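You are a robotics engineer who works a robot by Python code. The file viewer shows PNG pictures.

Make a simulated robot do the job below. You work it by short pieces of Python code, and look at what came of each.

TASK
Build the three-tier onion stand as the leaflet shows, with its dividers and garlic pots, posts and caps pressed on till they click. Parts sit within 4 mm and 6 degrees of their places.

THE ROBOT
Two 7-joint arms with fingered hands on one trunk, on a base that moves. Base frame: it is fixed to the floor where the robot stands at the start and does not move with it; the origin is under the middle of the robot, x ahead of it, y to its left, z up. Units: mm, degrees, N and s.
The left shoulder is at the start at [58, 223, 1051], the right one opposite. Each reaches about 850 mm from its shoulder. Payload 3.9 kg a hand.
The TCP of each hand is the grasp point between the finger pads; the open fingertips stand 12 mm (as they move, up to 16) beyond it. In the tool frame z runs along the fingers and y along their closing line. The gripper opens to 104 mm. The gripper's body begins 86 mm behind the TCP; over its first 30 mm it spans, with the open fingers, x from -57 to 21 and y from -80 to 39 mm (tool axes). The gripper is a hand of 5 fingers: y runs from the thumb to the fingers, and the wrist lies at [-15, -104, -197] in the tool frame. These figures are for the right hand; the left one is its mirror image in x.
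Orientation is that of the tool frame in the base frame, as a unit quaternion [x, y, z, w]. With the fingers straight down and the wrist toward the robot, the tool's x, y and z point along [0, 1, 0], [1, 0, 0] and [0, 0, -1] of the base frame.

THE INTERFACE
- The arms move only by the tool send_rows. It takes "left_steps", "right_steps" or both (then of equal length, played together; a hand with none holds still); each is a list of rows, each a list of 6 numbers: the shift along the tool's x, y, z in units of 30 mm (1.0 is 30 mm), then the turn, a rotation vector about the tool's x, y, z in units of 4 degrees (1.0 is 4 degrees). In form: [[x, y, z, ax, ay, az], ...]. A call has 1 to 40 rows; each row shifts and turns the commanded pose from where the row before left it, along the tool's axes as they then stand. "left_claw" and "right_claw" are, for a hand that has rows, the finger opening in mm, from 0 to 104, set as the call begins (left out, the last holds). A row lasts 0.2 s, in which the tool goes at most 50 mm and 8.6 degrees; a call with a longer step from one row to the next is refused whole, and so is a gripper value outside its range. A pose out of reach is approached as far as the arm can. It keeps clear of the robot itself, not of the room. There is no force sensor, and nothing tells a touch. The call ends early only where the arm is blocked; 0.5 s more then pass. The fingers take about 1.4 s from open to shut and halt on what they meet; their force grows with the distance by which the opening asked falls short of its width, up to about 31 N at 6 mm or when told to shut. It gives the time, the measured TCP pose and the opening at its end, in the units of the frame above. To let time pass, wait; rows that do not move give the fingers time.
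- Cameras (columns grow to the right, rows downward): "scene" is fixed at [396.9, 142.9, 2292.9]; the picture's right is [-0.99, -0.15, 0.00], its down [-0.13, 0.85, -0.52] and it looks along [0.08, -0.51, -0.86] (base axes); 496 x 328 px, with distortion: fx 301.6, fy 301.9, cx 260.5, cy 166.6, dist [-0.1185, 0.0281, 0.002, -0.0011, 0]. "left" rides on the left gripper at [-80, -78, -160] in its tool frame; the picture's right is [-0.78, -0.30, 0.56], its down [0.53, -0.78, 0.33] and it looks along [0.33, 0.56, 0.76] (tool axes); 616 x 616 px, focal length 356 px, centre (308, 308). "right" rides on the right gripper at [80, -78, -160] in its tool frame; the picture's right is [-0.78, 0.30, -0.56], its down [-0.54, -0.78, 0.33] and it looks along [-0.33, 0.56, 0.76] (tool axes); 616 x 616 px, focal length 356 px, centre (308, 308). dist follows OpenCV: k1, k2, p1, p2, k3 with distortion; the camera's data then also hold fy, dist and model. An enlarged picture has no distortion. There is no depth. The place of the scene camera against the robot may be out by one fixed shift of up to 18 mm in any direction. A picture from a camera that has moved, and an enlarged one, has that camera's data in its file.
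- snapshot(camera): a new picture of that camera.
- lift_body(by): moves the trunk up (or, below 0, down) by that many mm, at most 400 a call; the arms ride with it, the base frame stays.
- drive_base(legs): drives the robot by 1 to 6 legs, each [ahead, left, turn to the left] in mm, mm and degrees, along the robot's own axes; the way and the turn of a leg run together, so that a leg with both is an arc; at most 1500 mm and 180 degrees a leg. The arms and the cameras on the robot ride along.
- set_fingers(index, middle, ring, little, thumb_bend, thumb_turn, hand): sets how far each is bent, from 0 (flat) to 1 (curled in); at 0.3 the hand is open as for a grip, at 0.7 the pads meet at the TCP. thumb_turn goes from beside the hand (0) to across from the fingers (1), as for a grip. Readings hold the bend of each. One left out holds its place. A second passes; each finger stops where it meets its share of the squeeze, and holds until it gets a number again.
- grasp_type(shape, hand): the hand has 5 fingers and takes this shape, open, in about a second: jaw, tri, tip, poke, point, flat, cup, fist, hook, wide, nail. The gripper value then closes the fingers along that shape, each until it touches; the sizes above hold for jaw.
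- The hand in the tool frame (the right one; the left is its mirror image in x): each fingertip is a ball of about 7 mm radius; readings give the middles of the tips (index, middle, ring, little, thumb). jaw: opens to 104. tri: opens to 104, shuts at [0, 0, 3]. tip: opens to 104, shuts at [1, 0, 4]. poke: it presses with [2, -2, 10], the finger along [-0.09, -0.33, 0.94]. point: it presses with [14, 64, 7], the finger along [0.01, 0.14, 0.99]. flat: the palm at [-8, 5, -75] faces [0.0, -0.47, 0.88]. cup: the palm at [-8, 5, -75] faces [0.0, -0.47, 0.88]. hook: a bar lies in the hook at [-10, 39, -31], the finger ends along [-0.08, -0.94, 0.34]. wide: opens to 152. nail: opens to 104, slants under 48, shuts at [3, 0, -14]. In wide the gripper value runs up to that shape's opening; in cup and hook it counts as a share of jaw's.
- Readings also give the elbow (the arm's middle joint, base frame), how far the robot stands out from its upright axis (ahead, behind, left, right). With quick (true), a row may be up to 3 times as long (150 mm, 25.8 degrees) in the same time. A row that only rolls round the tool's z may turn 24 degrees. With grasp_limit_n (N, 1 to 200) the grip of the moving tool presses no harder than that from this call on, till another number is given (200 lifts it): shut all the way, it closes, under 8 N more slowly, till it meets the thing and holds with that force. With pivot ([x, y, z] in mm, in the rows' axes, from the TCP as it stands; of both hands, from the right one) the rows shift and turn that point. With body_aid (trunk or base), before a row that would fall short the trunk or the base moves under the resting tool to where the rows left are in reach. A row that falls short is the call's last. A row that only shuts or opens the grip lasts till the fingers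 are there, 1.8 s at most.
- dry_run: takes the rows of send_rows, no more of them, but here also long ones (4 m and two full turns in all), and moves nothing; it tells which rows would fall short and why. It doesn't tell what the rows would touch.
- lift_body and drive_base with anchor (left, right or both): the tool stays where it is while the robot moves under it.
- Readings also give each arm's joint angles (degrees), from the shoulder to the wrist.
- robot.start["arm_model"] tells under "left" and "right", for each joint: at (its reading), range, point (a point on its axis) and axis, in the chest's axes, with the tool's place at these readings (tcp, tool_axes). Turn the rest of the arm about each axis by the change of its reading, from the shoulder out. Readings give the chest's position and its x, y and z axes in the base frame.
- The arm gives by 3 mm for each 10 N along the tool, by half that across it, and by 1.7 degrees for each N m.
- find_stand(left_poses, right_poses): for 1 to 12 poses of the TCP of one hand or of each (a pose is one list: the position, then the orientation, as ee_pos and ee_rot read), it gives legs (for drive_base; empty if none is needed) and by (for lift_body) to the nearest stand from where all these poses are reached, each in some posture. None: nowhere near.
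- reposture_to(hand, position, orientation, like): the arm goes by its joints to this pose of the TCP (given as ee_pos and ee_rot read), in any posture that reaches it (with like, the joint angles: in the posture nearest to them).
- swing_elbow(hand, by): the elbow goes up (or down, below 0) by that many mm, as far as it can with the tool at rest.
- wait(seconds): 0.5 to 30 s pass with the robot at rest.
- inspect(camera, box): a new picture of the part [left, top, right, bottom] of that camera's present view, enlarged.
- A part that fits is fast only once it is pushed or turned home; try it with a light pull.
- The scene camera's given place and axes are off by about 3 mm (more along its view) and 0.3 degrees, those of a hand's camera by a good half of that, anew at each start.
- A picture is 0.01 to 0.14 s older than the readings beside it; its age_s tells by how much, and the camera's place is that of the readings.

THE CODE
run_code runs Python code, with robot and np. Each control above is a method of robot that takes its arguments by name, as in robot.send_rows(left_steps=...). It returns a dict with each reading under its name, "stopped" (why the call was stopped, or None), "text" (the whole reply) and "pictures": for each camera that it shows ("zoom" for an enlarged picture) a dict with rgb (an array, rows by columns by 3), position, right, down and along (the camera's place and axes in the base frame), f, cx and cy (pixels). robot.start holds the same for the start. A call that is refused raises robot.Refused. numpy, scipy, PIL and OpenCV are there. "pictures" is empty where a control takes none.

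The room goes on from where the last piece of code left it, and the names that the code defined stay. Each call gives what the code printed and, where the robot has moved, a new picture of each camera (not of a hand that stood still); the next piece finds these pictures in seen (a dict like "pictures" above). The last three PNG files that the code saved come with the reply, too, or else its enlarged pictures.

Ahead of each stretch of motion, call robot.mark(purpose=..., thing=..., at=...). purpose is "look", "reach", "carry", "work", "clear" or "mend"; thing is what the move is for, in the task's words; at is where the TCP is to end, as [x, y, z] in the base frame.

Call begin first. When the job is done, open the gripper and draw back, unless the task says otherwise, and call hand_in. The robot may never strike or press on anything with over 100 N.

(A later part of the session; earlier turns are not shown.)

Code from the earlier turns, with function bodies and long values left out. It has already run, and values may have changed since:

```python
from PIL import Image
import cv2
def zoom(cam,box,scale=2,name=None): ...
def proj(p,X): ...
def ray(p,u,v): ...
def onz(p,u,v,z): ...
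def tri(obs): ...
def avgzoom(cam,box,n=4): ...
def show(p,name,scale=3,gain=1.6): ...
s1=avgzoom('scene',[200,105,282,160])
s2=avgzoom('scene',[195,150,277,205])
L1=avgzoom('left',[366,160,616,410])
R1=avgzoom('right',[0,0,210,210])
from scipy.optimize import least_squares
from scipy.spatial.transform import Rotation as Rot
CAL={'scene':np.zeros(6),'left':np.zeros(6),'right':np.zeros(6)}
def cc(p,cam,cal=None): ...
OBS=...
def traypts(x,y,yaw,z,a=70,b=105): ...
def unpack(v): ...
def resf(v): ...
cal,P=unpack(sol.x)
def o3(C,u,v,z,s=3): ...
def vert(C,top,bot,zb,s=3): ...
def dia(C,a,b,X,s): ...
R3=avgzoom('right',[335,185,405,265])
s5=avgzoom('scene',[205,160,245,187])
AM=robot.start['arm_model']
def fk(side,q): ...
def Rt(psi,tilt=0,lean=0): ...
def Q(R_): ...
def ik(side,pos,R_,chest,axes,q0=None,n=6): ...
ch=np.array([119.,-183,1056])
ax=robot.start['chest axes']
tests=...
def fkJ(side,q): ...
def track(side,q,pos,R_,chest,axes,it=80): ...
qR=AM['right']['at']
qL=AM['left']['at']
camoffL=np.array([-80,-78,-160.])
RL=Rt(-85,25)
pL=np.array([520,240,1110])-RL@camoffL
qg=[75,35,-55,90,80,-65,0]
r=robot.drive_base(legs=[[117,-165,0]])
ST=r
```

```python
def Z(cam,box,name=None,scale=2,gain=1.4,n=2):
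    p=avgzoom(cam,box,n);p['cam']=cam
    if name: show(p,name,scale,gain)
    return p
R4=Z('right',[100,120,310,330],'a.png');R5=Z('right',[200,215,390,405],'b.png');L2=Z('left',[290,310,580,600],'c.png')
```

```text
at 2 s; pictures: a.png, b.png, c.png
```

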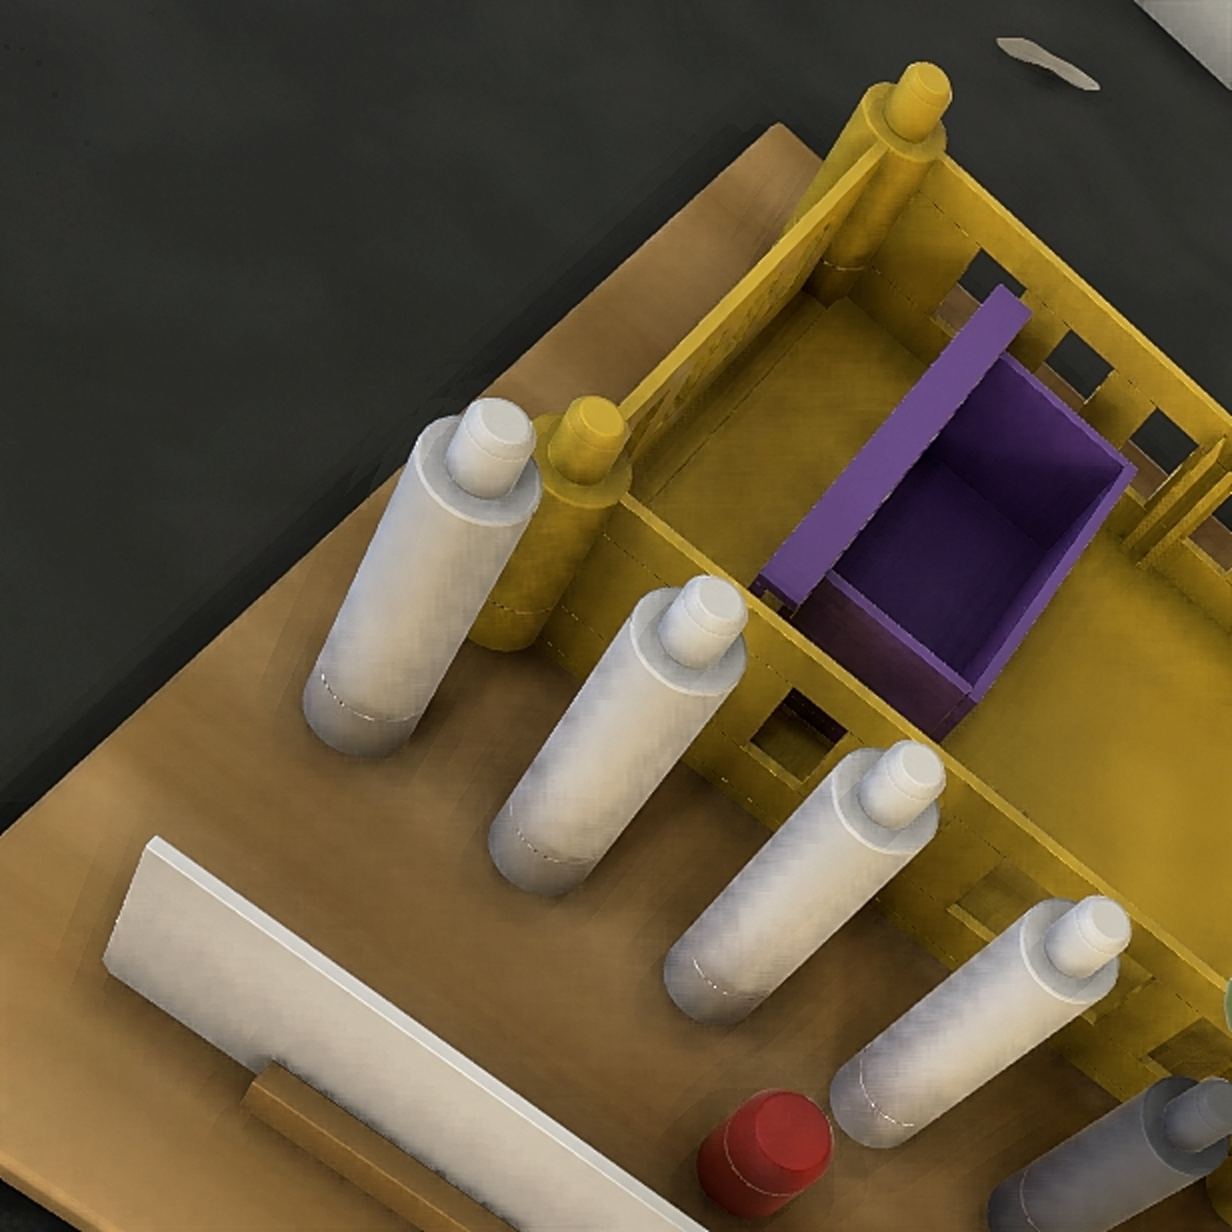

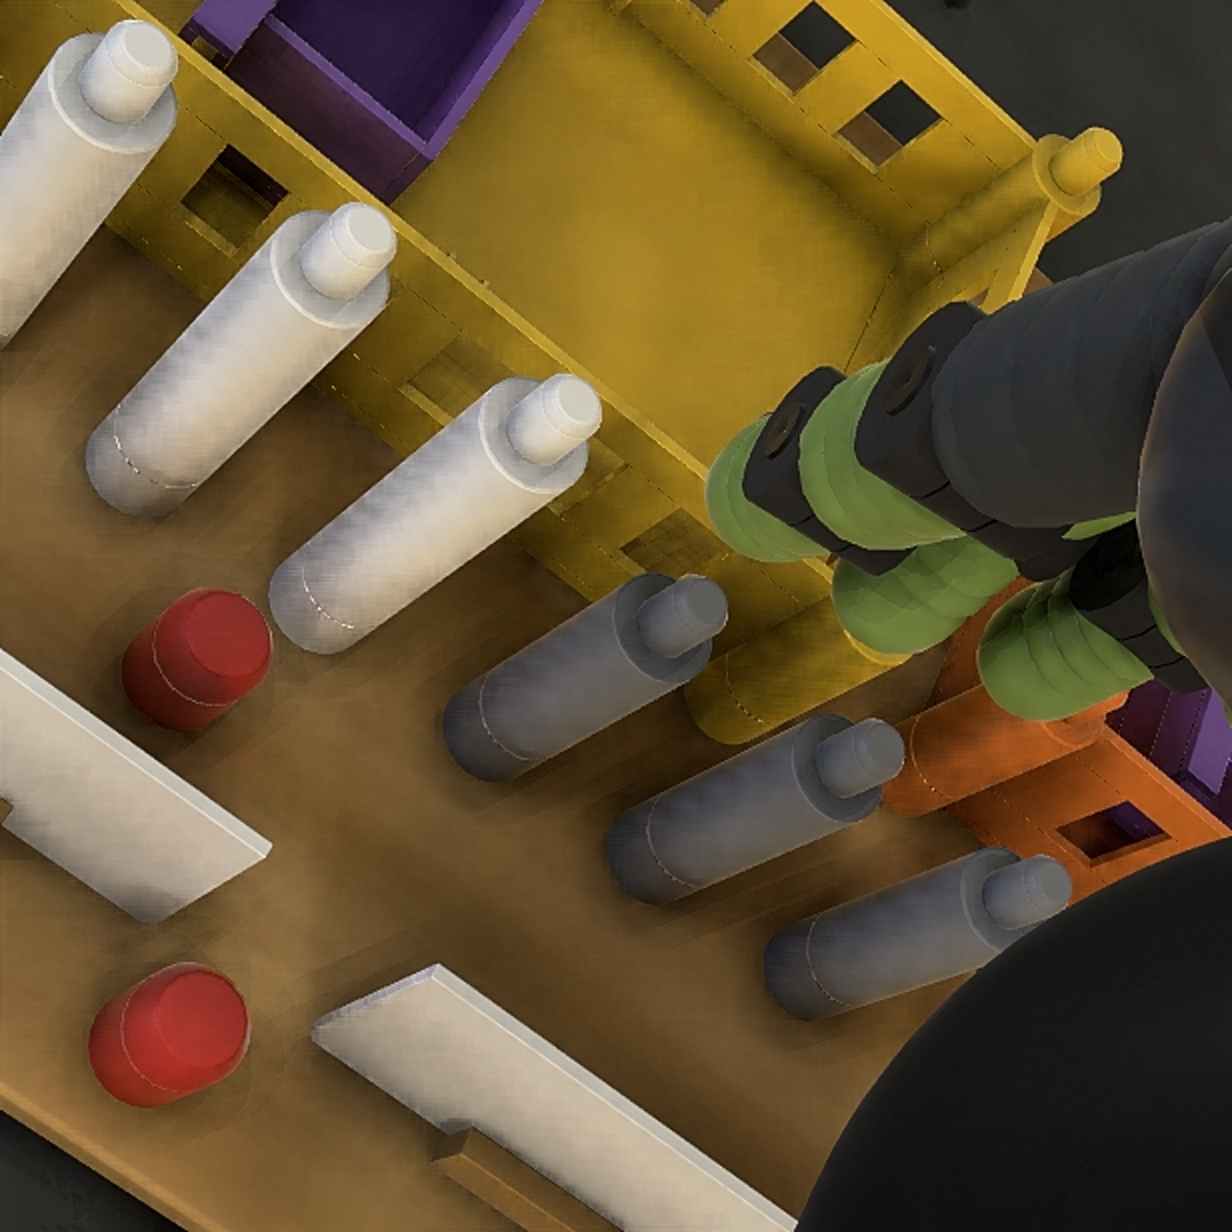

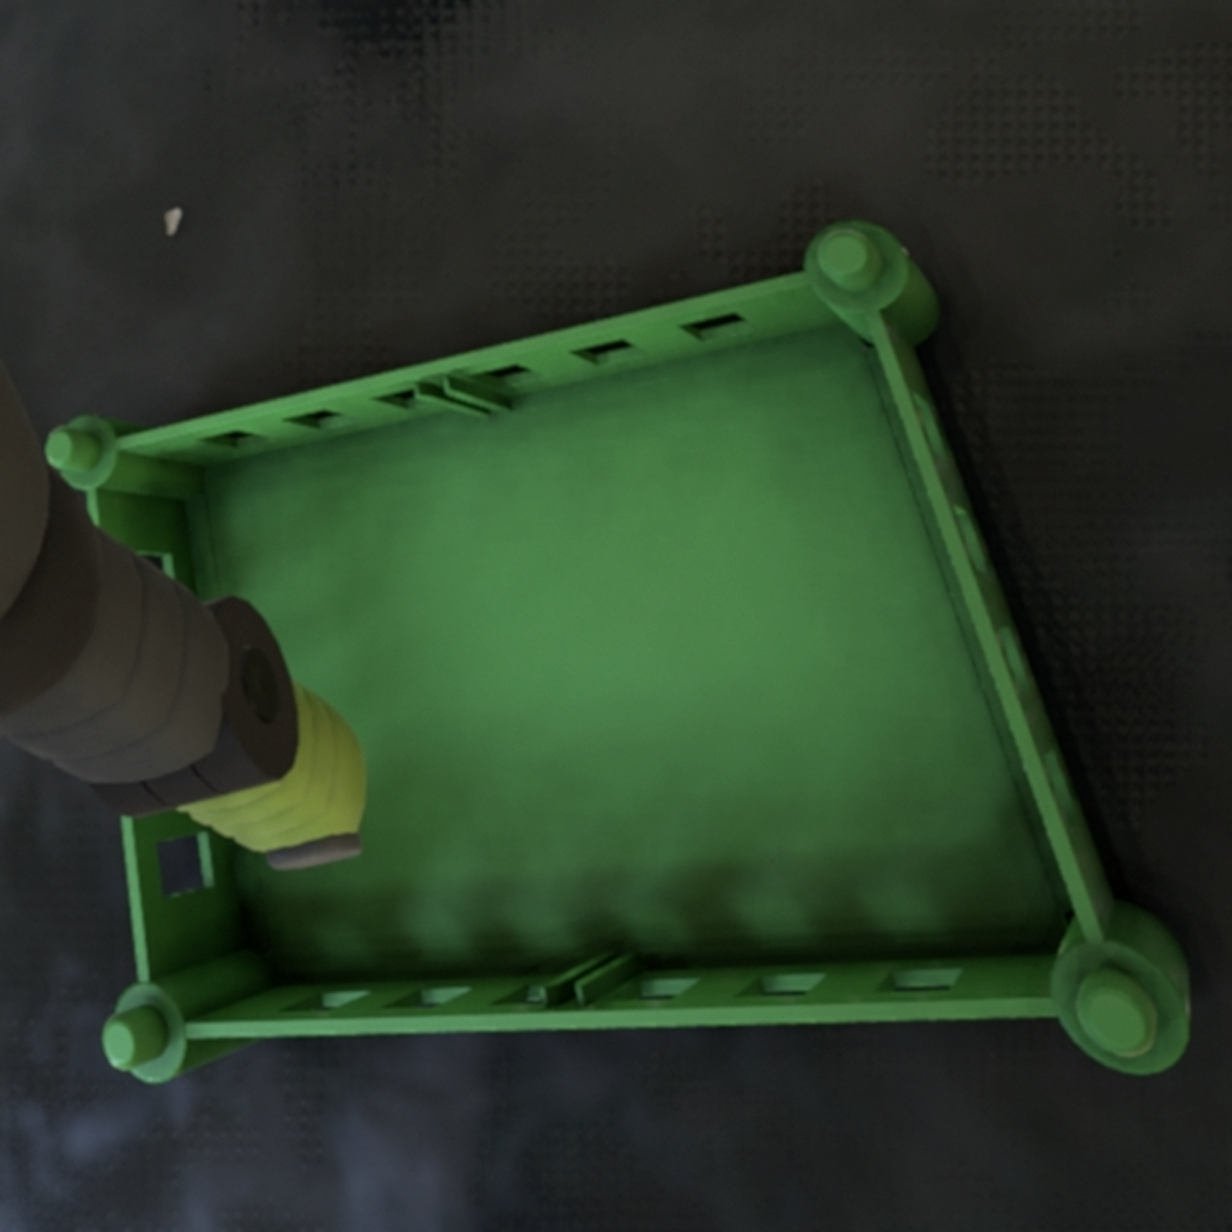

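```python
OBS=[o for o in OBS if o[3]!='bNL']
def ob(p,s,**kw):
    for n,(u,v) in kw.items():OBS.append((p,u/s,v/s,n))
ob(R4,2,w1=(500,424),w2=(716,600),w3=(917,765),w4=(1107,919),yNL=(599,418),yFL=(928,81),bFL=(778,123),d1a=(153,841),p1a=(1137,469),p1b=(976,704),h1a=(1002,285),h1b=(1032,314),h1c=(761,574),h1d=(797,605),c1=(793,1130))
ob(R5,2,w2=(145,47),w3=(368,231),w4=(576,401),yFR=(1102,149),s1=(703,600),s2=(881,744),s3=(1049,881),c1=(228,632),c2=(206,1012),d1b=(268,851),d2a=(435,969),p1b=(432,162))
ob(L2,2,gFL=(60,449),gFR=(843,256),gNL=(120,1041),gNR=(1114,1014),crumb=(174,221))
ob(s2,3,w3=(857,345),w4=(897,222),yNL=(651,602),s1=(938,141),s2=(973,25),c1=(996,411),c2=(1214,366),d1b=(1141,341),d2a=(1168,246))
ob(s5,3,p1b=(960,392),h1a=(190,538),h1b=(210,481),h1c=(955,690),h1d=(971,634))
ob(R3,2,h1a=(674,149),h1b=(732,208),p1a=(937,534))
ob(s1,3,s3=(923,711))
def solve(verbose=True):
    global P,CAL
    names=sorted({o[3] for o in OBS if not o[3].startswith('g')})
    stn=sorted({(o[0]['cam'],tuple(o[0]['position'])) for o in OBS if o[0]['cam']!='scene'})
    n0=24+3*len(names)
    def unpack(v):
        cal={'scene':v[0:6],'left':v[6:12],'right':v[12:18]}
        P={'g'+k:w for k,w in traypts(*v[18:24]).items()}
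        for i,n in enumerate(names):P[n]=v[24+3*i:27+3*i]
        return cal,P
    def resf(v):
        cal,P=unpack(v);r=[];cache={}
        for p,u,w,n in OBS:
            if id(p) not in cache:
                c=cal[p['cam']]
                if p['cam']!='scene':
                    i=stn.index((p['cam'],tuple(p['position'])));c=c+v[n0+6*i:n0+6*i+6]
                cache[id(p)]=cc(p,p['cam'],{p['cam']:c})
            r+=list((proj(cache[id(p)],P[n])[0]-[u,w])/0.8)
        r+=list(v[0:6]/[10,10,10,.3,.3,.3])+list(v[6:12]/[1.2,1.2,1.7,.15,.15,.15])+list(v[12:18]/[1.2,1.2,1.7,.15,.15,.15])
        r+=list(v[n0:]/np.tile([.3,.3,.3,.06,.06,.06],len(stn)))+[(v[22]-70)/.1,(v[23]-105)/.1]
        return np.array(r)
    v0=np.r_[CAL['scene'],CAL['left'],CAL['right'],588,-180,-13.5,913,70,105,np.concatenate([tri([o[:3] for o in OBS if o[3]==n])[0] for n in names]),np.zeros(6*len(stn))]
    sol=least_squares(resf,v0,loss='soft_l1',max_nfev=30);cal,P=unpack(sol.x)
    CAL={k:v.copy() for k,v in cal.items()}
    with np.printoptions(precision=2):
        print(cal,sol.x[18:24]);print(sol.x[n0:].reshape(-1,6))
    for k,v in P.items():print(k,v)
    e=np.linalg.norm(sol.fun[:2*len(OBS)].reshape(-1,2),axis=1)*.8;print('rms',np.sqrt((e**2).mean()),[(OBS[i][3],OBS[i][0]['cam'],round(e[i],1)) for i in np.argsort(-e)[:6]])
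    return sol
sol=solve()
```

```text
{'scene': array([0.03, 5.28, 3.08, 0.03, 0.03, 0.17]), 'left': array([ 1.  , -0.98, -0.48,  0.09,  0.05,  0.04]), 'right': array([ 2.06,  0.12, -0.16,  0.06, -0.01, -0.05])} [ 586.65 -181.59  -13.67  916.51   69.95  105.01]
[[-0.14  0.22  0.03 -0.07 -0.04  0.05]
 [ 0.21 -0.34 -0.04  0.19  0.05 -0.04]
 [-0.15 -0.02 -0.24  0.03 -0.09 -0.05]
 [ 0.26  0.02  0.24 -0.02  0.08  0.04]]
gFL [679.4 -96.1 916.5]
gFR [ 629.8 -300.2  916.5]
gNL [543.5 -63.  916.5]
gNR [ 493.9 -267.1  916.5]
bFL [ 832.9 -525.8  855.3]
c1 [ 572.1 -643.8  883. ]
c2 [ 508.6 -669.3  885.2]
crumb [ 755.1 -124.6  849. ]
d1a [ 541.8 -525.7  906.5]
d1b [ 529.6 -661.5  905.7]
d2a [ 526.7 -696.   905.7]
h1a [ 779.7 -590.2  905. ]
h1b [ 778.9 -599.7  904.9]
h1c [ 663.5 -581.   905.6]
h1d [ 662.9 -590.3  905.4]
oFL [ 788.9 -814.2  922.5]
p1a [ 762.2 -639.2  902.3]
p1b [ 673.5 -632.7  901.3]
s1 [ 598.6 -704.4  935.8]
s2 [ 595.4 -747.9  934.8]
s3 [ 591.3 -791.   934.7]
w1 [ 614.1 -532.7  955. ]
w2 [ 610.5 -575.8  955.1]
w3 [ 606.8 -618.9  955.1]
w4 [ 602.6 -661.7  955.9]
yFL [ 794.4 -552.4  924.3]
yFR [ 778.3 -763.1  923.5]
yNL [ 654.5 -541.2  925. ]
rms 0.6319033651605962 [('gFR', 'right', np.float64(1.6)), ('w2', 'right', np.float64(1.6)), ('yNL', 'scene', np.float64(1.4)), ('c2', 'scene', np.float64(1.3)), ('w1', 'scene', np.float64(1.3)), ('yFL', 'scene', np.float64(1.2))]
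at 2 s; pictures: none, as the robot has not moved
```

```python
with np.printoptions(precision=4):
  for side,a,b in(('right',R1,R4),('left',L1,L2)):
    for p,st in((a,robot.start),(b,ST)):
        print(side,p['position'],p['position']-np.array(st[side+'_ee_pos']),p['right'],p['down'],p['along'],st[side+'_ee_rot'],st[side+'_ee_pos'])
r=robot.snapshot(camera='right');print(r.keys(),r['text']);print(r['pictures']['right']['position'])
```

```text
right [ 256.1 -403.5 1243. ] [-78.6  79.3 160.8] [ 0.2968 -0.7773  0.5546] [-0.7776 -0.534  -0.3322] [ 0.5543 -0.3327 -0.763 ] [0.707, 0.707, 0.0, -0.001] [334.7, -482.8, 1082.2]
right [ 372.9 -567.5 1242.7] [-78.   80.8 160.4] [ 0.2977 -0.777   0.5546] [-0.7775 -0.5344 -0.3314] [ 0.5538 -0.3327 -0.7632] [0.707, 0.707, 0.0, -0.001] [450.9, -648.3, 1082.3]
left [ 422.3 -145.  1281.8] [-76.6 -81.5 160.5] [-0.2951 -0.7757 -0.5579] [-0.7782  0.5339 -0.3308] [ 0.5545  0.3365 -0.7611] [0.707, 0.707, 0.0, -0.001] [498.9, -63.5, 1121.3]
left [ 539.5 -308.7 1283.1] [-78.2 -80.7 161.6] [-0.2975 -0.7756 -0.5567] [-0.7782  0.5347 -0.3292] [ 0.5531  0.3353 -0.7626] [0.707, 0.707, 0.0, -0.001] [617.7, -228.0, 1121.5]
dict_keys(['stopped', 'text', 'taken', 'pictures']) taken
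[ 372.9 -567.5 1242.7]
at 2 s; pictures: none, as the robot has not moved
```

```python
from scipy.spatial.transform import Slerp
CAMOFF={'right':np.array([80,-78.3,-160.5]),'left':np.array([-80,-78.3,-160.5])}
CMD={'right':(np.array([451.1,-647.8,1082.2]),Rt(0)),'left':(np.array([617.7,-228.4,1122.0]),Rt(0))}
def dense(start,wps,blend=40):
    pts=[start]+[(np.array(p,float),R_) for p,R_ in wps]
    # corner-blended polyline with rotation by parameter
    P_=[p for p,_ in pts];n=len(pts)
    sl=Slerp(np.arange(n),Rot.from_matrix([R_ for _,R_ in pts]))
    out=[];L=[max(np.linalg.norm(P_[i+1]-P_[i]),1e-6) for i in range(n-1)]
    bl=blend if np.ndim(blend) else [blend]*n
    cut=[0]+[min(bl[i-1],0.5*L[i-1],0.5*L[i]) for i in range(1,n-1)]+[0]
    for i in range(n-1):
        a=cut[i]/L[i];b=1-cut[i+1]/L[i]
        for t in np.linspace(a,b,60):out.append((P_[i]+t*(P_[i+1]-P_[i]),i+t))
        if i<n-2:
            c=cut[i+1]/L[i+1];A=P_[i]+b*(P_[i+1]-P_[i]);C=P_[i+1]+c*(P_[i+2]-P_[i+1])
            for t in np.linspace(0,1,30)[1:-1]:out.append(((1-t)**2*A+2*t*(1-t)*P_[i+1]+t*t*C,(1-t)**2*(i+b)+2*t*(1-t)*(i+1)+t*t*(i+1+c)))
    return np.array([o[0] for o in out]),np.clip(np.array([o[1] for o in out]),0,n-1),sl
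def plan(side,wps,v=42,w=7.5,blend=40,n=None,v0=14,v1=10,acc=12,start=None):
    st=CMD[side] if start is None else start
    X,U,sl=dense(st,wps,blend);Rs=sl(U)
    dl=np.linalg.norm(np.diff(X,axis=0),axis=1);da=np.degrees((Rs[:-1].inv()*Rs[1:]).magnitude())
    ds=np.maximum(dl,da*v/w)+1e-9;S=np.r_[0,np.cumsum(ds)];m=(S[1:]+S[:-1])/2
    sp=np.minimum(v,np.minimum(np.sqrt(min(v0,v)**2*.5+2*acc*m),np.sqrt(min(v1,v)**2*.3+2*acc*(S[-1]-m))))
    T=np.r_[0,np.cumsum(ds/sp)];N=max(1,int(np.ceil(T[-1]-1e-6))) if n is None else n
    tt=np.linspace(0,T[-1],N+1)[1:]
    return [(np.array([np.interp(t,T,X[:,k]) for k in range(3)]),sl(float(np.interp(t,T,U))).as_matrix()) for t in tt]
def torows(st,poses):
    rows=[];p,R_=st
    for p2,R2_ in poses:
        rows.append([float(x) for x in np.r_[R_.T@(p2-p)/30,np.degrees(Rot.from_matrix(R_.T@R2_).as_rotvec())/4]]);p,R_=p2,R2_
    return rows
def meas(side,r=None):
    r=r or ST;return np.array(r[side+'_ee_pos']),Rot.from_quat(r[side+'_ee_rot']).as_matrix()
def rep(side):
    p,R_=meas(side);c=CMD[side]
    print(side,'cmd',c[0],'meas-cmd',p-c[0],'rot(base)',np.degrees(Rot.from_matrix(R_@c[1].T).as_rotvec()).round(2).tolist(),'w',ST[side+'_grip_width'],'q',ST[side+'_joint angles'],'el',ST[side+'_elbow'])
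def go(right=None,left=None,rc=None,lc=None,dry=False,quiet=False,**kw):
    global ST
    ps={k:list(v) for k,v in(('right',right),('left',left)) if v is not None}
    N=max(len(v) for v in ps.values())
    for k in ps: ps[k]+=[ps[k][-1]]*(N-len(ps[k]))
    a={k+'_steps':torows(CMD[k],v) for k,v in ps.items()}
    if dry:
        r=robot.dry_run(**a);print(N,'rows:',r['text']);return r
    if rc is not None:a['right_claw']=rc
    if lc is not None:a['left_claw']=lc
    r=robot.send_rows(**a,**kw);ST=r
    for k,v in ps.items():CMD[k]=v[-1]
    if r['stopped']:print('STOPPED',r['stopped'])
    if not quiet:
        print('t',r['time'],N,'rows')
        for k in ps:rep(k)
    extra=[l for l in r['text'].split('\n') if l.split(':')[0] not in r]
    if extra:print(extra)
    return r
def hold(side,n=1):return [CMD[side]]*n
CAMAX={'left':np.array([[-0.7757,-0.2963,0.5573],[0.5343,-0.7782,0.330],[0.3359,0.5538,0.7618]]),'right':np.array([[-0.7771,0.2972,-0.5546],[-0.5342,-0.7775,0.3318],[-0.3327,0.554,0.7631]])}
def vcam(side,pos,R_):
    A=CAMAX[side]@R_.T;return dict(position=np.array(pos)+R_@CAMOFF[side],right=A[0],down=A[1],along=A[2],f=356.5,cx=308,cy=308)
G=[586.65,-181.6,-13.67];ZT=916.5
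for psi,tilt,cp in((-85,25,(520,240,1110)),(-72,25,(520,240,1110)),(-72,20,(510,230,1110)),(-65,20,(510,230,1110))):
    RL=Rt(psi,tilt);pL=np.array(cp)-RL@CAMOFF['left'];c=vcam('left',pL,RL)
    print(psi,tilt,pL,[proj(c,list(traypts(*G,z).values())).round().tolist() for z in(860,1040)],track('left',qL,pL,RL,np.array(ST['chest position']),ax))
```

```text
-85 25 [611.8 108.7 997.6] [[[344.0, 331.0], [363.0, 235.0], [455.0, 292.0], [446.0, 191.0]], [[241.0, 225.0], [292.0, 143.0], [354.0, 144.0], [377.0, 73.0]]] (np.float64(0.0), array([ 72.,  56., -29.,  83., 124., -92., -53.]), array([355., 322., 974.]))
-72 25 [639.  132.7 997.6] [[[397.0, 286.0], [431.0, 186.0], [525.0, 256.0], [535.0, 141.0]], [[303.0, 167.0], [365.0, 77.0], [435.0, 79.0], [475.0, -9.0]]] (np.float64(0.0), array([ 69.,  58., -26.,  84., 118., -86., -48.]), array([342., 330., 972.]))
-72 20 [625.8 132.5 986. ] [[[372.0, 269.0], [406.0, 164.0], [494.0, 238.0], [507.0, 117.0]], [[271.0, 149.0], [336.0, 50.0], [402.0, 59.0], [446.0, -42.0]]] (np.float64(0.0), array([ 70.,  61., -30.,  87., 118., -85., -46.]), array([331., 339., 982.]))
-65 20 [636.8 147.4 986. ] [[[402.0, 245.0], [448.0, 135.0], [537.0, 220.0], [566.0, 86.0]], [[307.0, 115.0], [383.0, 6.0], [454.0, 17.0], [515.0, -102.0]]] (np.float64(0.0), array([ 69.,  63., -29.,  88., 115., -81., -43.]), array([321., 345., 984.]))
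at 2 s; pictures: none, as the robot has not moved
```

```python
for psi,tilt,cp in((-76,36,(515,262,1090)),(-80,38,(515,262,1090))):
    RL=Rt(psi,tilt);pL=np.array(cp)-RL@CAMOFF['left'];c=vcam('left',pL,RL)
    print(psi,tilt,pL,pL+RL@[0,68,8],pL+RL@[0,-68,8],[proj(c,list(traypts(*G,z).values())).round().tolist() for z in(860,1040)],track('left',qL,pL,RL,np.array(ST['chest position']),ax))
RL=Rt(-76,36);pL=np.array([515,262,1090])-RL@CAMOFF['left']
lp=plan('left',[(pL,RL)])
go(left=lp,dry=True)
D1=(P['d1a']+P['d1b'])/2;psiB=-5.1
rp=plan('right',[(D1+[0,0,35],Rt(psiB))])
go(right=rp,dry=True)
rp2=plan('right',[(D1+[0,0,35],Rt(psiB)),((540,-560,1020),Rt(0)),((587,-180,1000),Rt(76)),((587,-180,900),Rt(76))])
go(right=rp2,dry=True)
```

```text
-76 36 [ 630.8  128.4 1006.2] [ 645.2   70.4 1039.7] [618.6 177.2 959.7] [[[407.0, 338.0], [441.0, 248.0], [531.0, 307.0], [537.0, 207.0]], [[316.0, 222.0], [377.0, 153.0], [432.0, 144.0], [470.0, 83.0]]] (np.float64(0.0), array([ 60.,  53., -12.,  82., 122., -88., -51.]), array([345., 315., 936.]))
-80 38 [ 621.7  117.8 1011.7] [ 631.8   60.2 1047.3] [613.2 165.7 963.6] [[[395.0, 362.0], [426.0, 273.0], [516.0, 330.0], [517.0, 234.0]], [[304.0, 248.0], [362.0, 182.0], [414.0, 174.0], [449.0, 119.0]]] (np.float64(0.0), array([ 60.,  51., -11.,  82., 124., -90., -52.]), array([351., 309., 932.]))
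14 rows: every row is in reach
left fingertips at the last pose, as now bent (base frame): [[636.0, 80.0, 1039.0], [653.0, 83.0, 1039.0], [669.0, 89.0, 1042.0], [680.0, 105.0, 1056.0], [619.0, 174.0, 971.0]]
7 rows: every row is in reach
right fingertips at the last pose, as now bent (base frame): [[594.0, -592.0, 939.0], [593.0, -609.0, 938.0], [592.0, -626.0, 942.0], [588.0, -641.0, 961.0], [477.0, -588.0, 940.0]]
21 rows: right hand would fall short: row 18 (row 18: the arm would meet the other arm; short by 30.0 mm and 1.0 degrees; another posture of the arm reaches the last pose; with body_aid the robot looks for a place from which the rows are in reach)
right fingertips at the last pose, as now bent (base frame): [[595.0, -122.0, 899.0], [612.0, -125.0, 898.0], [628.0, -129.0, 902.0], [642.0, -134.0, 921.0], [572.0, -236.0, 900.0]]
at 2 s; pictures: scene
```

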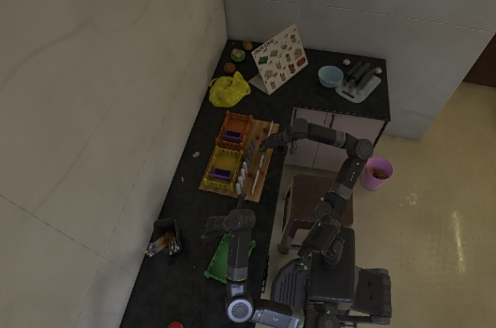

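```python
robot.mark(purpose='reach',thing='first divider',at=[536,-594,941])
r=robot.grasp_type(shape='tri',hand='right');ST=r
print(r['right_bend'],r['right_fingertips'],r['right_grip_width'])
lp=plan('left',[(pL,RL)])
rp=plan('right',[(D1+[0,0,30],Rt(psiB))],n=len(lp)-3)
r=go(right=rp,left=lp,rc=28)
print(r['right_bend'],r['right_fingertips'])
```

```text
[0.31, 0.3, 0.93, 0.92, 0.3, 0.97] [[7.9, 57.6, 2.6], [-9.1, 58.6, 3.6], [-25.2, -6.3, -52.6], [-36.1, -9.5, -54.7], [-0.1, -59.4, 2.2]] 102.0
t 7.2 14 rows
right cmd [ 535.7 -593.6  936.1] meas-cmd [-0.2  0.3  1. ] rot(base) [0.17, 0.15, -0.17] w 27.2 q [38.1, 108.9, -22.9, 121.8, 87.6, -55.3, 35.1] el [143.3, -702.0, 1145.8]
left cmd [ 630.8  128.4 1006.2] meas-cmd [-0.1  0.1  2. ] rot(base) [-0.14, 0.02, -0.13] w 103.5 q [62.2, 56.7, -18.5, 81.9, 126.9, -84.9, -53.7] el [336.2, 327.8, 948.9]
[0.59, 0.59, 0.95, 0.96, 0.59, 1.0] [[7.5, 21.2, 4.3], [-9.4, 20.6, 4.3], [-24.7, -7.2, -54.7], [-35.7, -8.2, -61.4], [0.1, -22.2, 3.4]]
at 7 s; pictures: scene, right, left
```

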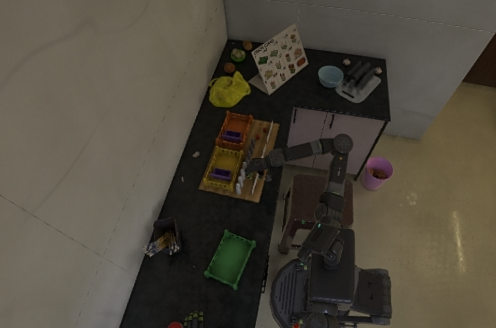

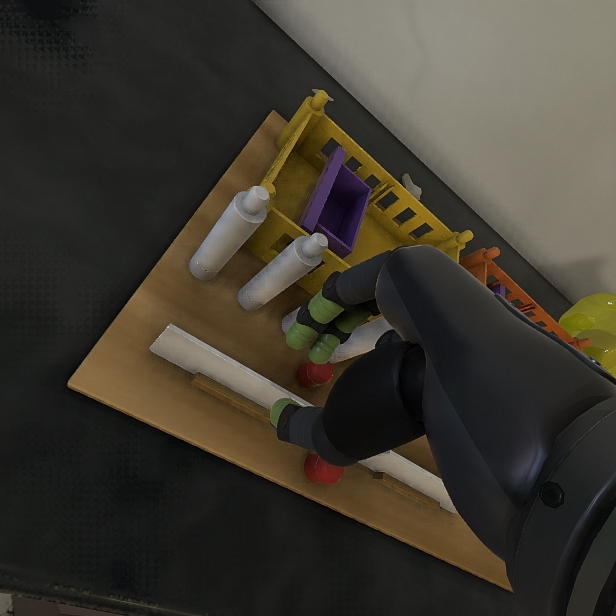

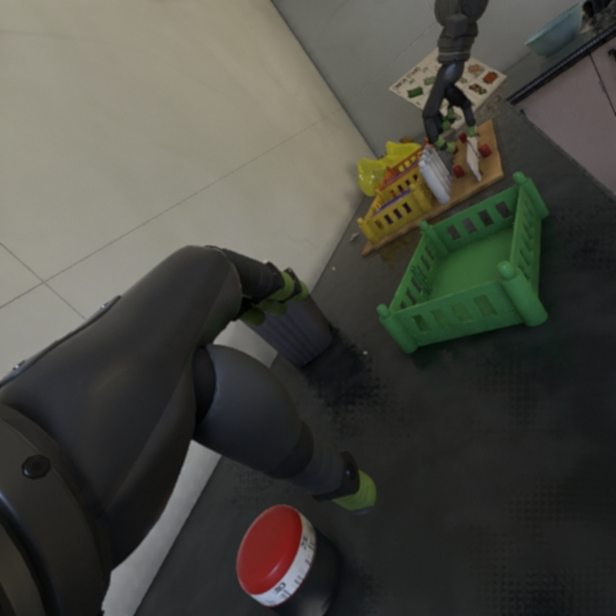

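```python
def look(cam,X,half,name=None,size=1000,gain=1.5,up=(0,0,1),n=2,marks=None,lines=None):
    """upright virtual pinhole view centred on X, +-half mm"""
    X=np.array(X,float)
    raw=robot.snapshot(camera=cam)['pictures'][cam];c=cc(raw,cam)
    d=X-c['position'];D=np.linalg.norm(d);a=d/D;rt=np.cross(a,up);rt/=np.linalg.norm(rt);dn=np.cross(a,rt)
    uv=proj(c,[X+half*(i*rt+j*dn) for i in(-1,1) for j in(-1,1)]);H_,W_=raw['rgb'].shape[:2]
    lo=np.maximum(uv.min(0),0);hi=np.minimum(uv.max(0),[W_,H_])
    p=avgzoom(cam,[int(lo[0]),int(lo[1]),int(np.ceil(hi[0])),int(np.ceil(hi[1]))],n);p['cam']=cam;pc=cc(p,cam)
    f=size/2/half*D
    V=dict(position=c['position'],right=rt,down=dn,along=a,f=f,cx=size/2,cy=size/2,src=p,cam=cam)
    K1=np.array([[pc['f'],0,pc['cx']-.5],[0,pc['f'],pc['cy']-.5],[0,0,1]]);K2=np.array([[f,0,size/2-.5],[0,f,size/2-.5],[0,0,1]])
    Hm=K2@np.array([rt,dn,a])@np.array([pc['right'],pc['down'],pc['along']]).T@np.linalg.inv(K1)
    V['rgb']=cv2.warpPerspective(p['rgb'],Hm,(size,size),flags=cv2.INTER_CUBIC);V['gain']=gain
    if name:draw(V,name,marks,lines)
    return V
def draw(V,name,marks=None,lines=None,col=(255,0,255)):
    im=np.clip(255*(V['rgb']/255.*V.get('gain',1.5))**.85,0,255).astype(np.uint8).copy()
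    for m in (marks if marks is not None else []):
        u,v=proj(V,m)[0];cv2.drawMarker(im,(int(round(u-.5)),int(round(v-.5))),(0,255,255),cv2.MARKER_CROSS,14,1)
    for l in (lines or []):
        uv=proj(V,l)-.5;cv2.polylines(im,[np.round(uv*16).astype(np.int32)],False,col,1,cv2.LINE_AA,4)
    if name:Image.fromarray(im).save(name)
    return im
def circ(C,r,ax_=(0,0,1)):
    a=np.array(ax_,float);a/=np.linalg.norm(a);e=np.cross(a,[1,0,0.01]);e/=np.linalg.norm(e);g=np.cross(a,e);t=np.linspace(0,2*np.pi,37)
    return np.array(C)+r*(np.outer(np.cos(t),e)+np.outer(np.sin(t),g))
def tips(side):
    p,R_=CMD[side];return [p+R_@np.array(t) for t in ST[side+'_fingertips']]
V1=look('left',CMD['right'][0]+[0,0,10],100,'a.png',marks=tips('right')+[P['d1a'],P['d1b'],P['w1']])
V2=look('right',[560,-590,910],85,'b.png',marks=tips('right')+[P[k] for k in('d1a','d1b','w1','w2','c1','c2')])
```

```text
at 7 s; pictures: a.png, b.png
```

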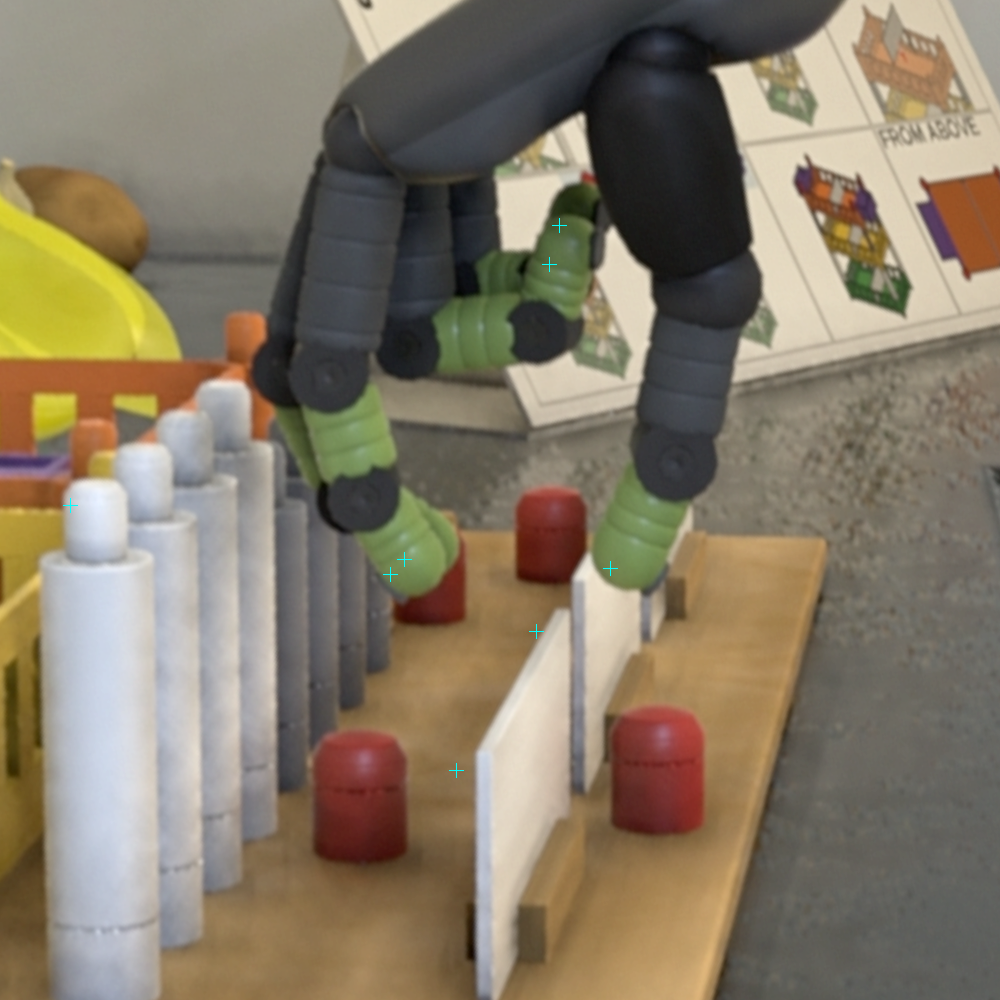

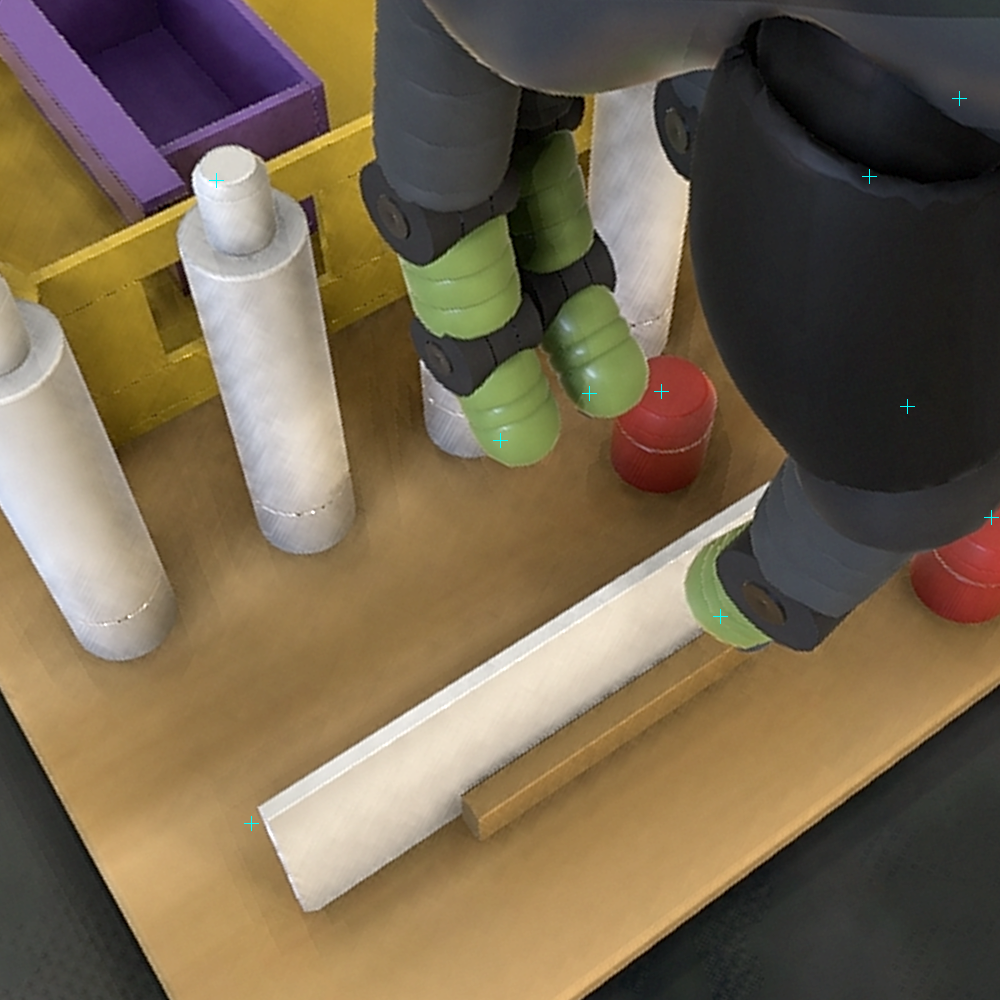

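```python
def obV(V,**kw):
    p=V['src'];pc=V.setdefault('pc',cc(p,p['cam']))
    for n,(u,v) in kw.items():
        a,b=proj(pc,V['position']+300*ray(V,u,v))[0];OBS.append((p,a,b,n))
obV(V1,w1=(97,483),w2=(144,447),w3=(185,414),w4=(224,384),d1a=(484,753),d1b=(563,610),c1=(360,735),c2=(658,712),d2a=(579,570))
obV(V2,w2=(231,163),d1a=(261,812),c1=(673,383),p1b=(324,85))
V3=look('left',[587,-180,900],140,'a.png',marks=[P['g'+k] for k in('FL','FR','NL','NR')])
V4=look('right',[720,-560,910],110,'b.png',marks=[P[k] for k in('w1','yNL','yFL','p1a','h1a','bFL')])
with np.printoptions(precision=2):
  for side,V in(('left',V1),('right',V2)):
    p=V['src'];c=vcam(side,*CMD[side]);Rg=np.stack([p['right'],p['down'],p['along']],1);Rc=np.stack([c['right'],c['down'],c['along']],1)
    print(side,Rg.T@(c['position']-p['position']),np.degrees(Rot.from_matrix(Rg.T@Rc).as_rotvec()))
```

```text
left [0.26 2.34 1.52] [-0.37 -0.14  0.15]
right [-2.51  0.71  0.37] [0.19 0.08 0.  ]
at 7 s; pictures: a.png, b.png
```

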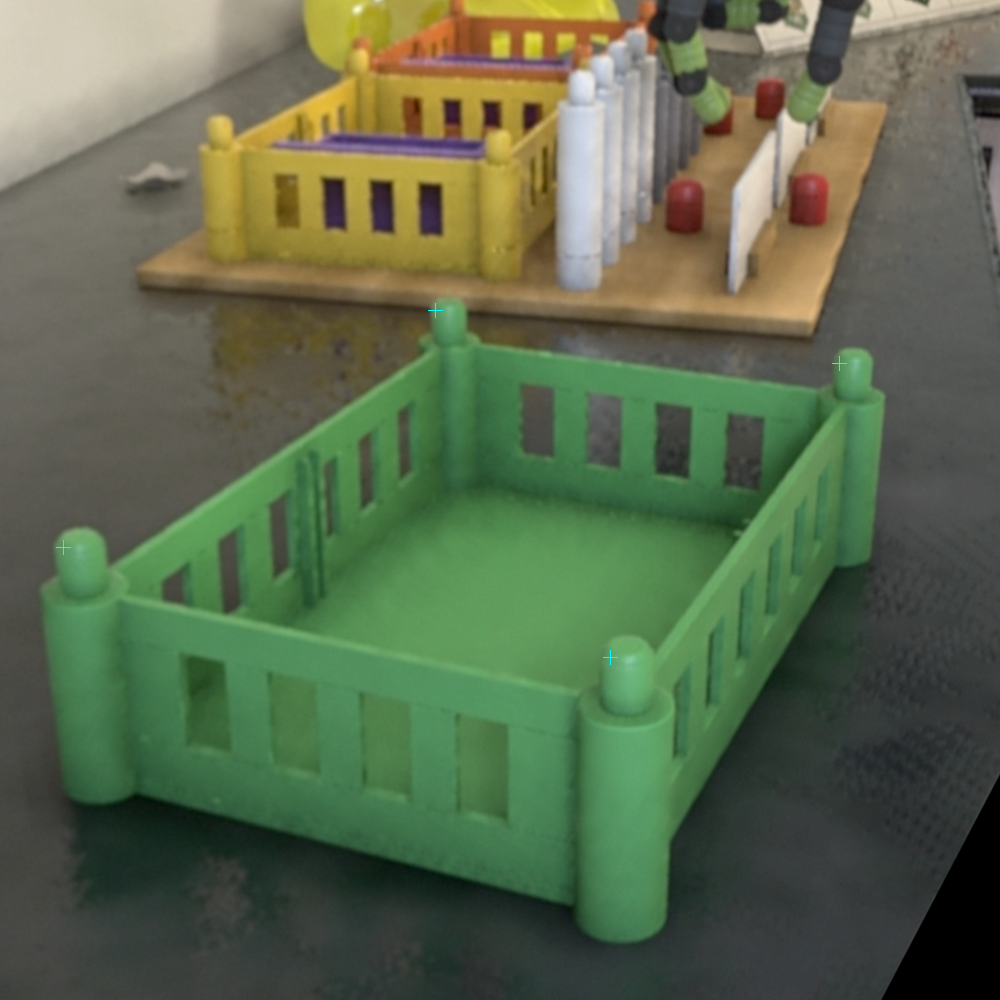

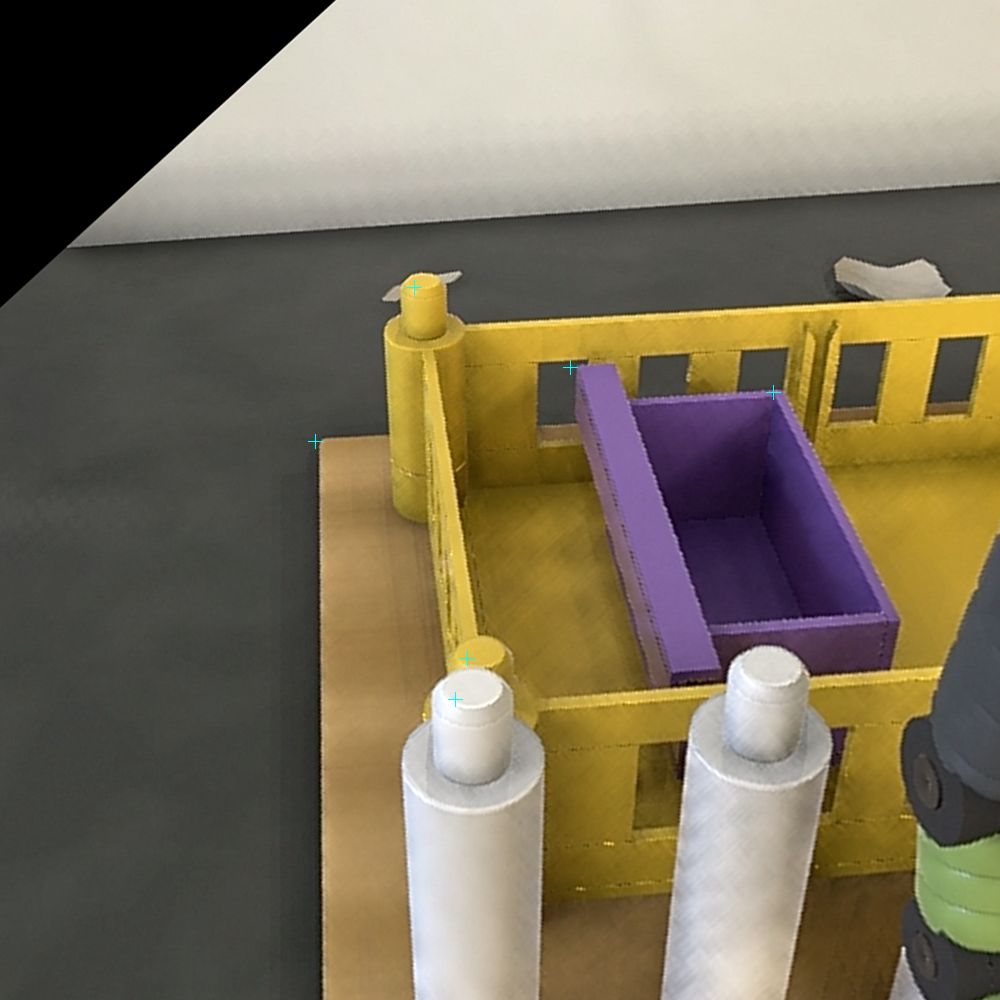

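```python
def rebase(p,pose=None):
    if p['cam']=='scene' or 'given' in p:return p
    p['given']={k:p[k] for k in('position','right','down','along')}
    c=vcam(p['cam'],*(pose or CMD[p['cam']]));p['pose']=pose or CMD[p['cam']]
    for k in('position','right','down','along'):p[k]=c[k]
    return p
obV(V3,gFL=(81,534),gNL=(629,642),gFR=(450,302),gNR=(854,352),yFL=(218,118),yNL=(498,131),w1=(582,72))
obV(V4,w1=(473,688),w2=(769,666),yFL=(424,282),bFL=(320,438),h1a=(580,365),h1b=(614,364),h1c=(670,672),h1d=(720,668),p1a=(786,392),p1b=(899,619))
obV(V2,tipI=(518,428),tipM=(607,378));obV(V1,tipI=(410,562),tipT=(627,556))
FIX={'tipI':tips('right')[0],'tipM':tips('right')[1],'tipT':tips('right')[4]}
for V in(V1,V2,V3,V4):rebase(V['src'])
STC={}
def stkey(p):return (p['cam'],tuple(np.round(p['position'],2)),tuple(np.round(p['along'],4)))
def solve(show_=True):
    global P,CAL,G,ZT
    names=sorted({o[3] for o in OBS if not o[3].startswith('g')})
    stn=sorted({stkey(o[0]) for o in OBS if o[0]['cam']!='scene'});sg={}
    for o in OBS:
        if o[0]['cam']!='scene':sg[stkey(o[0])]=([.35]*3+[.08]*3) if('given' in o[0] and o[0]['cam']=='right') else [1]*3+[.2]*3
    n0=24+3*len(names)
    def unpack(v):
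        cal={'scene':v[0:6],'left':v[6:12],'right':v[12:18]}
        P={'g'+k:w for k,w in traypts(*v[18:24]).items()}
        for i,n in enumerate(names):P[n]=v[24+3*i:27+3*i]
        return cal,P
    grp={}
    for i,o in enumerate(OBS):grp.setdefault(id(o[0]),[]).append(i)
    UV=np.array([o[1:3] for o in OBS],float)
    def resf(v):
        cal,P=unpack(v);e=np.zeros((len(OBS),2))
        for ii in grp.values():
            p=OBS[ii[0]][0];c=cal[p['cam']]
            if p['cam']!='scene':
                i=stn.index(stkey(p));c=c+v[n0+6*i:n0+6*i+6]
            e[ii]=(proj(cc(p,p['cam'],{p['cam']:c}),[P[OBS[j][3]] for j in ii])-UV[ii])/np.array([[4 if OBS[j][3].startswith('tip') else 1] for j in ii])
        r=list(e.ravel()/0.8)
        r+=list(v[0:6]/[10,10,10,.3,.3,.3])+list(v[6:12]/[1.2,1.2,1.7,.15,.15,.15])+list(v[12:18]/[1.2,1.2,1.7,.15,.15,.15])
        r+=list(v[n0:]/np.concatenate([sg[s] for s in stn]))+[(v[22]-70)/.1,(v[23]-105)/.1]
        for k,x in FIX.items():r+=list((P[k]-x)/.6)
        return np.array(r)
    v0=np.r_[CAL['scene'],CAL['left'],CAL['right'],G,ZT,70,105,np.concatenate([P[n] if n in P else FIX[n] if n in FIX else tri([o[:3] for o in OBS if o[3]==n])[0] for n in names]),np.concatenate([STC.get(s,np.zeros(6)) for s in stn])]
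    sol=least_squares(resf,v0,max_nfev=15);cal,P=unpack(sol.x)
    CAL={k:v.copy() for k,v in cal.items()};G=list(sol.x[18:21]);ZT=sol.x[21]
    for i,s in enumerate(stn):STC[s]=sol.x[n0+6*i:n0+6*i+6]
    with np.printoptions(precision=2):
        print(cal,sol.x[18:24])
        for s in stn:print(s[0],np.array(s[1]),STC[s])
    if show_:print('; '.join(f'{k} {v}' for k,v in P.items()))
    e=np.linalg.norm(sol.fun[:2*len(OBS)].reshape(-1,2),axis=1)*.8;print('rms',np.sqrt((e**2).mean()),[(OBS[i][3],OBS[i][0]['cam'],float(round(e[i],1))) for i in np.argsort(-e)[:6]])
solve()
print({k:P[k]-FIX[k] for k in FIX})
```

```text
{'scene': array([ 2.49,  8.68,  3.86,  0.11, -0.04,  0.26]), 'left': array([ 0.15, -0.06, -1.37,  0.15,  0.03,  0.04]), 'right': array([ 0.49, -0.33, -1.18,  0.12,  0.11, -0.03])} [ 585.75 -180.6   -13.71  917.45   69.91  105.  ]
left [ 422.3 -145.  1281.8] [-0.4   0.32 -0.01 -0.09 -0.02  0.13]
left [ 515.  262. 1090.] [ 0.18  0.03 -0.28  0.21  0.01 -0.08]
left [ 539.5 -308.7 1283.1] [ 0.33 -0.39 -0.18  0.15  0.05  0.02]
right [ 256.1 -403.5 1243. ] [ 0.19  0.22 -0.79 -0.   -0.12 -0.1 ]
right [ 372.9 -567.5 1242.7] [ 0.95  0.9   0.32  0.05 -0.03  0.08]
right [ 464.83 -506.96 1096.59] [-0.1  -0.17  0.01  0.03  0.05 -0.01]
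gFL [678.6 -95.2 917.4]; gFR [ 628.8 -299.2  917.4]; gNL [542.7 -62.  917.4]; gNR [ 492.9 -266.   917.4]; bFL [ 831.4 -524.2  857.5]; c1 [ 571.7 -642.6  883.6]; c2 [ 508.6 -668.5  883.4]; crumb [ 754.1 -123.7  850.1]; d1a [ 541.3 -524.5  907.2]; d1b [ 528.6 -659.8  907.3]; d2a [ 525.1 -693.5  909.4]; h1a [ 778.4 -588.8  906.7]; h1b [ 777.6 -598.2  906.6]; h1c [ 662.5 -579.4  906.8]; h1d [ 661.9 -588.8  906.6]; oFL [ 787.1 -811.8  925.1]; p1a [ 760.8 -637.7  904.1]; p1b [ 672.5 -631.1  902.7]; s1 [ 597.5 -702.7  937.3]; s2 [ 594.  -745.8  936.7]; s3 [ 588.7 -787.4  938.3]; tipI [ 557.4 -588.   931.7]; tipM [ 555.3 -604.9  931.8]; tipT [ 513.8 -591.5  932.6]; w1 [ 613.2 -531.7  956.3]; w2 [ 609.4 -574.6  956.5]; w3 [ 605.7 -617.5  956.5]; w4 [ 601.8 -660.3  956.7]; yFL [ 793.  -551.1  926.2]; yFR [ 776.5 -761.1  925.6]; yNL [ 653.4 -540.   926.6]
rms 0.6665573222204518 [('c2', 'left', 1.7), ('p1a', 'right', 1.6), ('w2', 'right', 1.6), ('c2', 'right', 1.4), ('h1c', 'right', 1.4), ('w2', 'right', 1.3)]
{'tipI': array([-0. ,  0. , -0.1]), 'tipM': array([-0.1, -0.1, -0. ]), 'tipT': array([ 0.2,  0. , -0.1])}
at 7 s; pictures: none, as the robot has not moved
```

```python
ZC=849.5;ZB=857.5
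D1=(P['d1a']+P['d1b'])/2;psiB=-5.3
gp=D1+[0,0,-11]
psiD=G[2]+90
carry=[(gp+[0,0,70],Rt(psiB)),((545,-470,985),Rt(5)),((G[0],G[1],980),Rt(psiD)),((G[0],G[1],955),Rt(psiD))]
test=plan('right',[(gp,Rt(psiB))]+carry+[((G[0],G[1],891),Rt(psiD))])
go(right=test,dry=True)
def longdry(side,wps):
    r=robot.dry_run(**{side+'_steps':torows(CMD[side],[(np.array(p,float),R_) for p,R_ in wps])});print(r['text'])
longdry('right',[(gp,Rt(psiB))]+carry+[((613,-532,1000),Rt(-5)),((679,-95,1000),Rt(20)),((679,-95,970),Rt(20))])
```

```text
20 rows: every row is in reach
right fingertips at the last pose, as now bent (base frame): [[583.0, -158.0, 888.0], [599.0, -162.0, 888.0], [608.0, -193.0, 947.0], [619.0, -196.0, 954.0], [581.0, -201.0, 889.0]]
every row is in reach
right fingertips at the last pose, as now bent (base frame): [[696.0, -80.0, 968.0], [702.0, -96.0, 967.0], [681.0, -121.0, 1026.0], [684.0, -131.0, 1033.0], [658.0, -102.0, 969.0]]
at 7 s; pictures: scene
```

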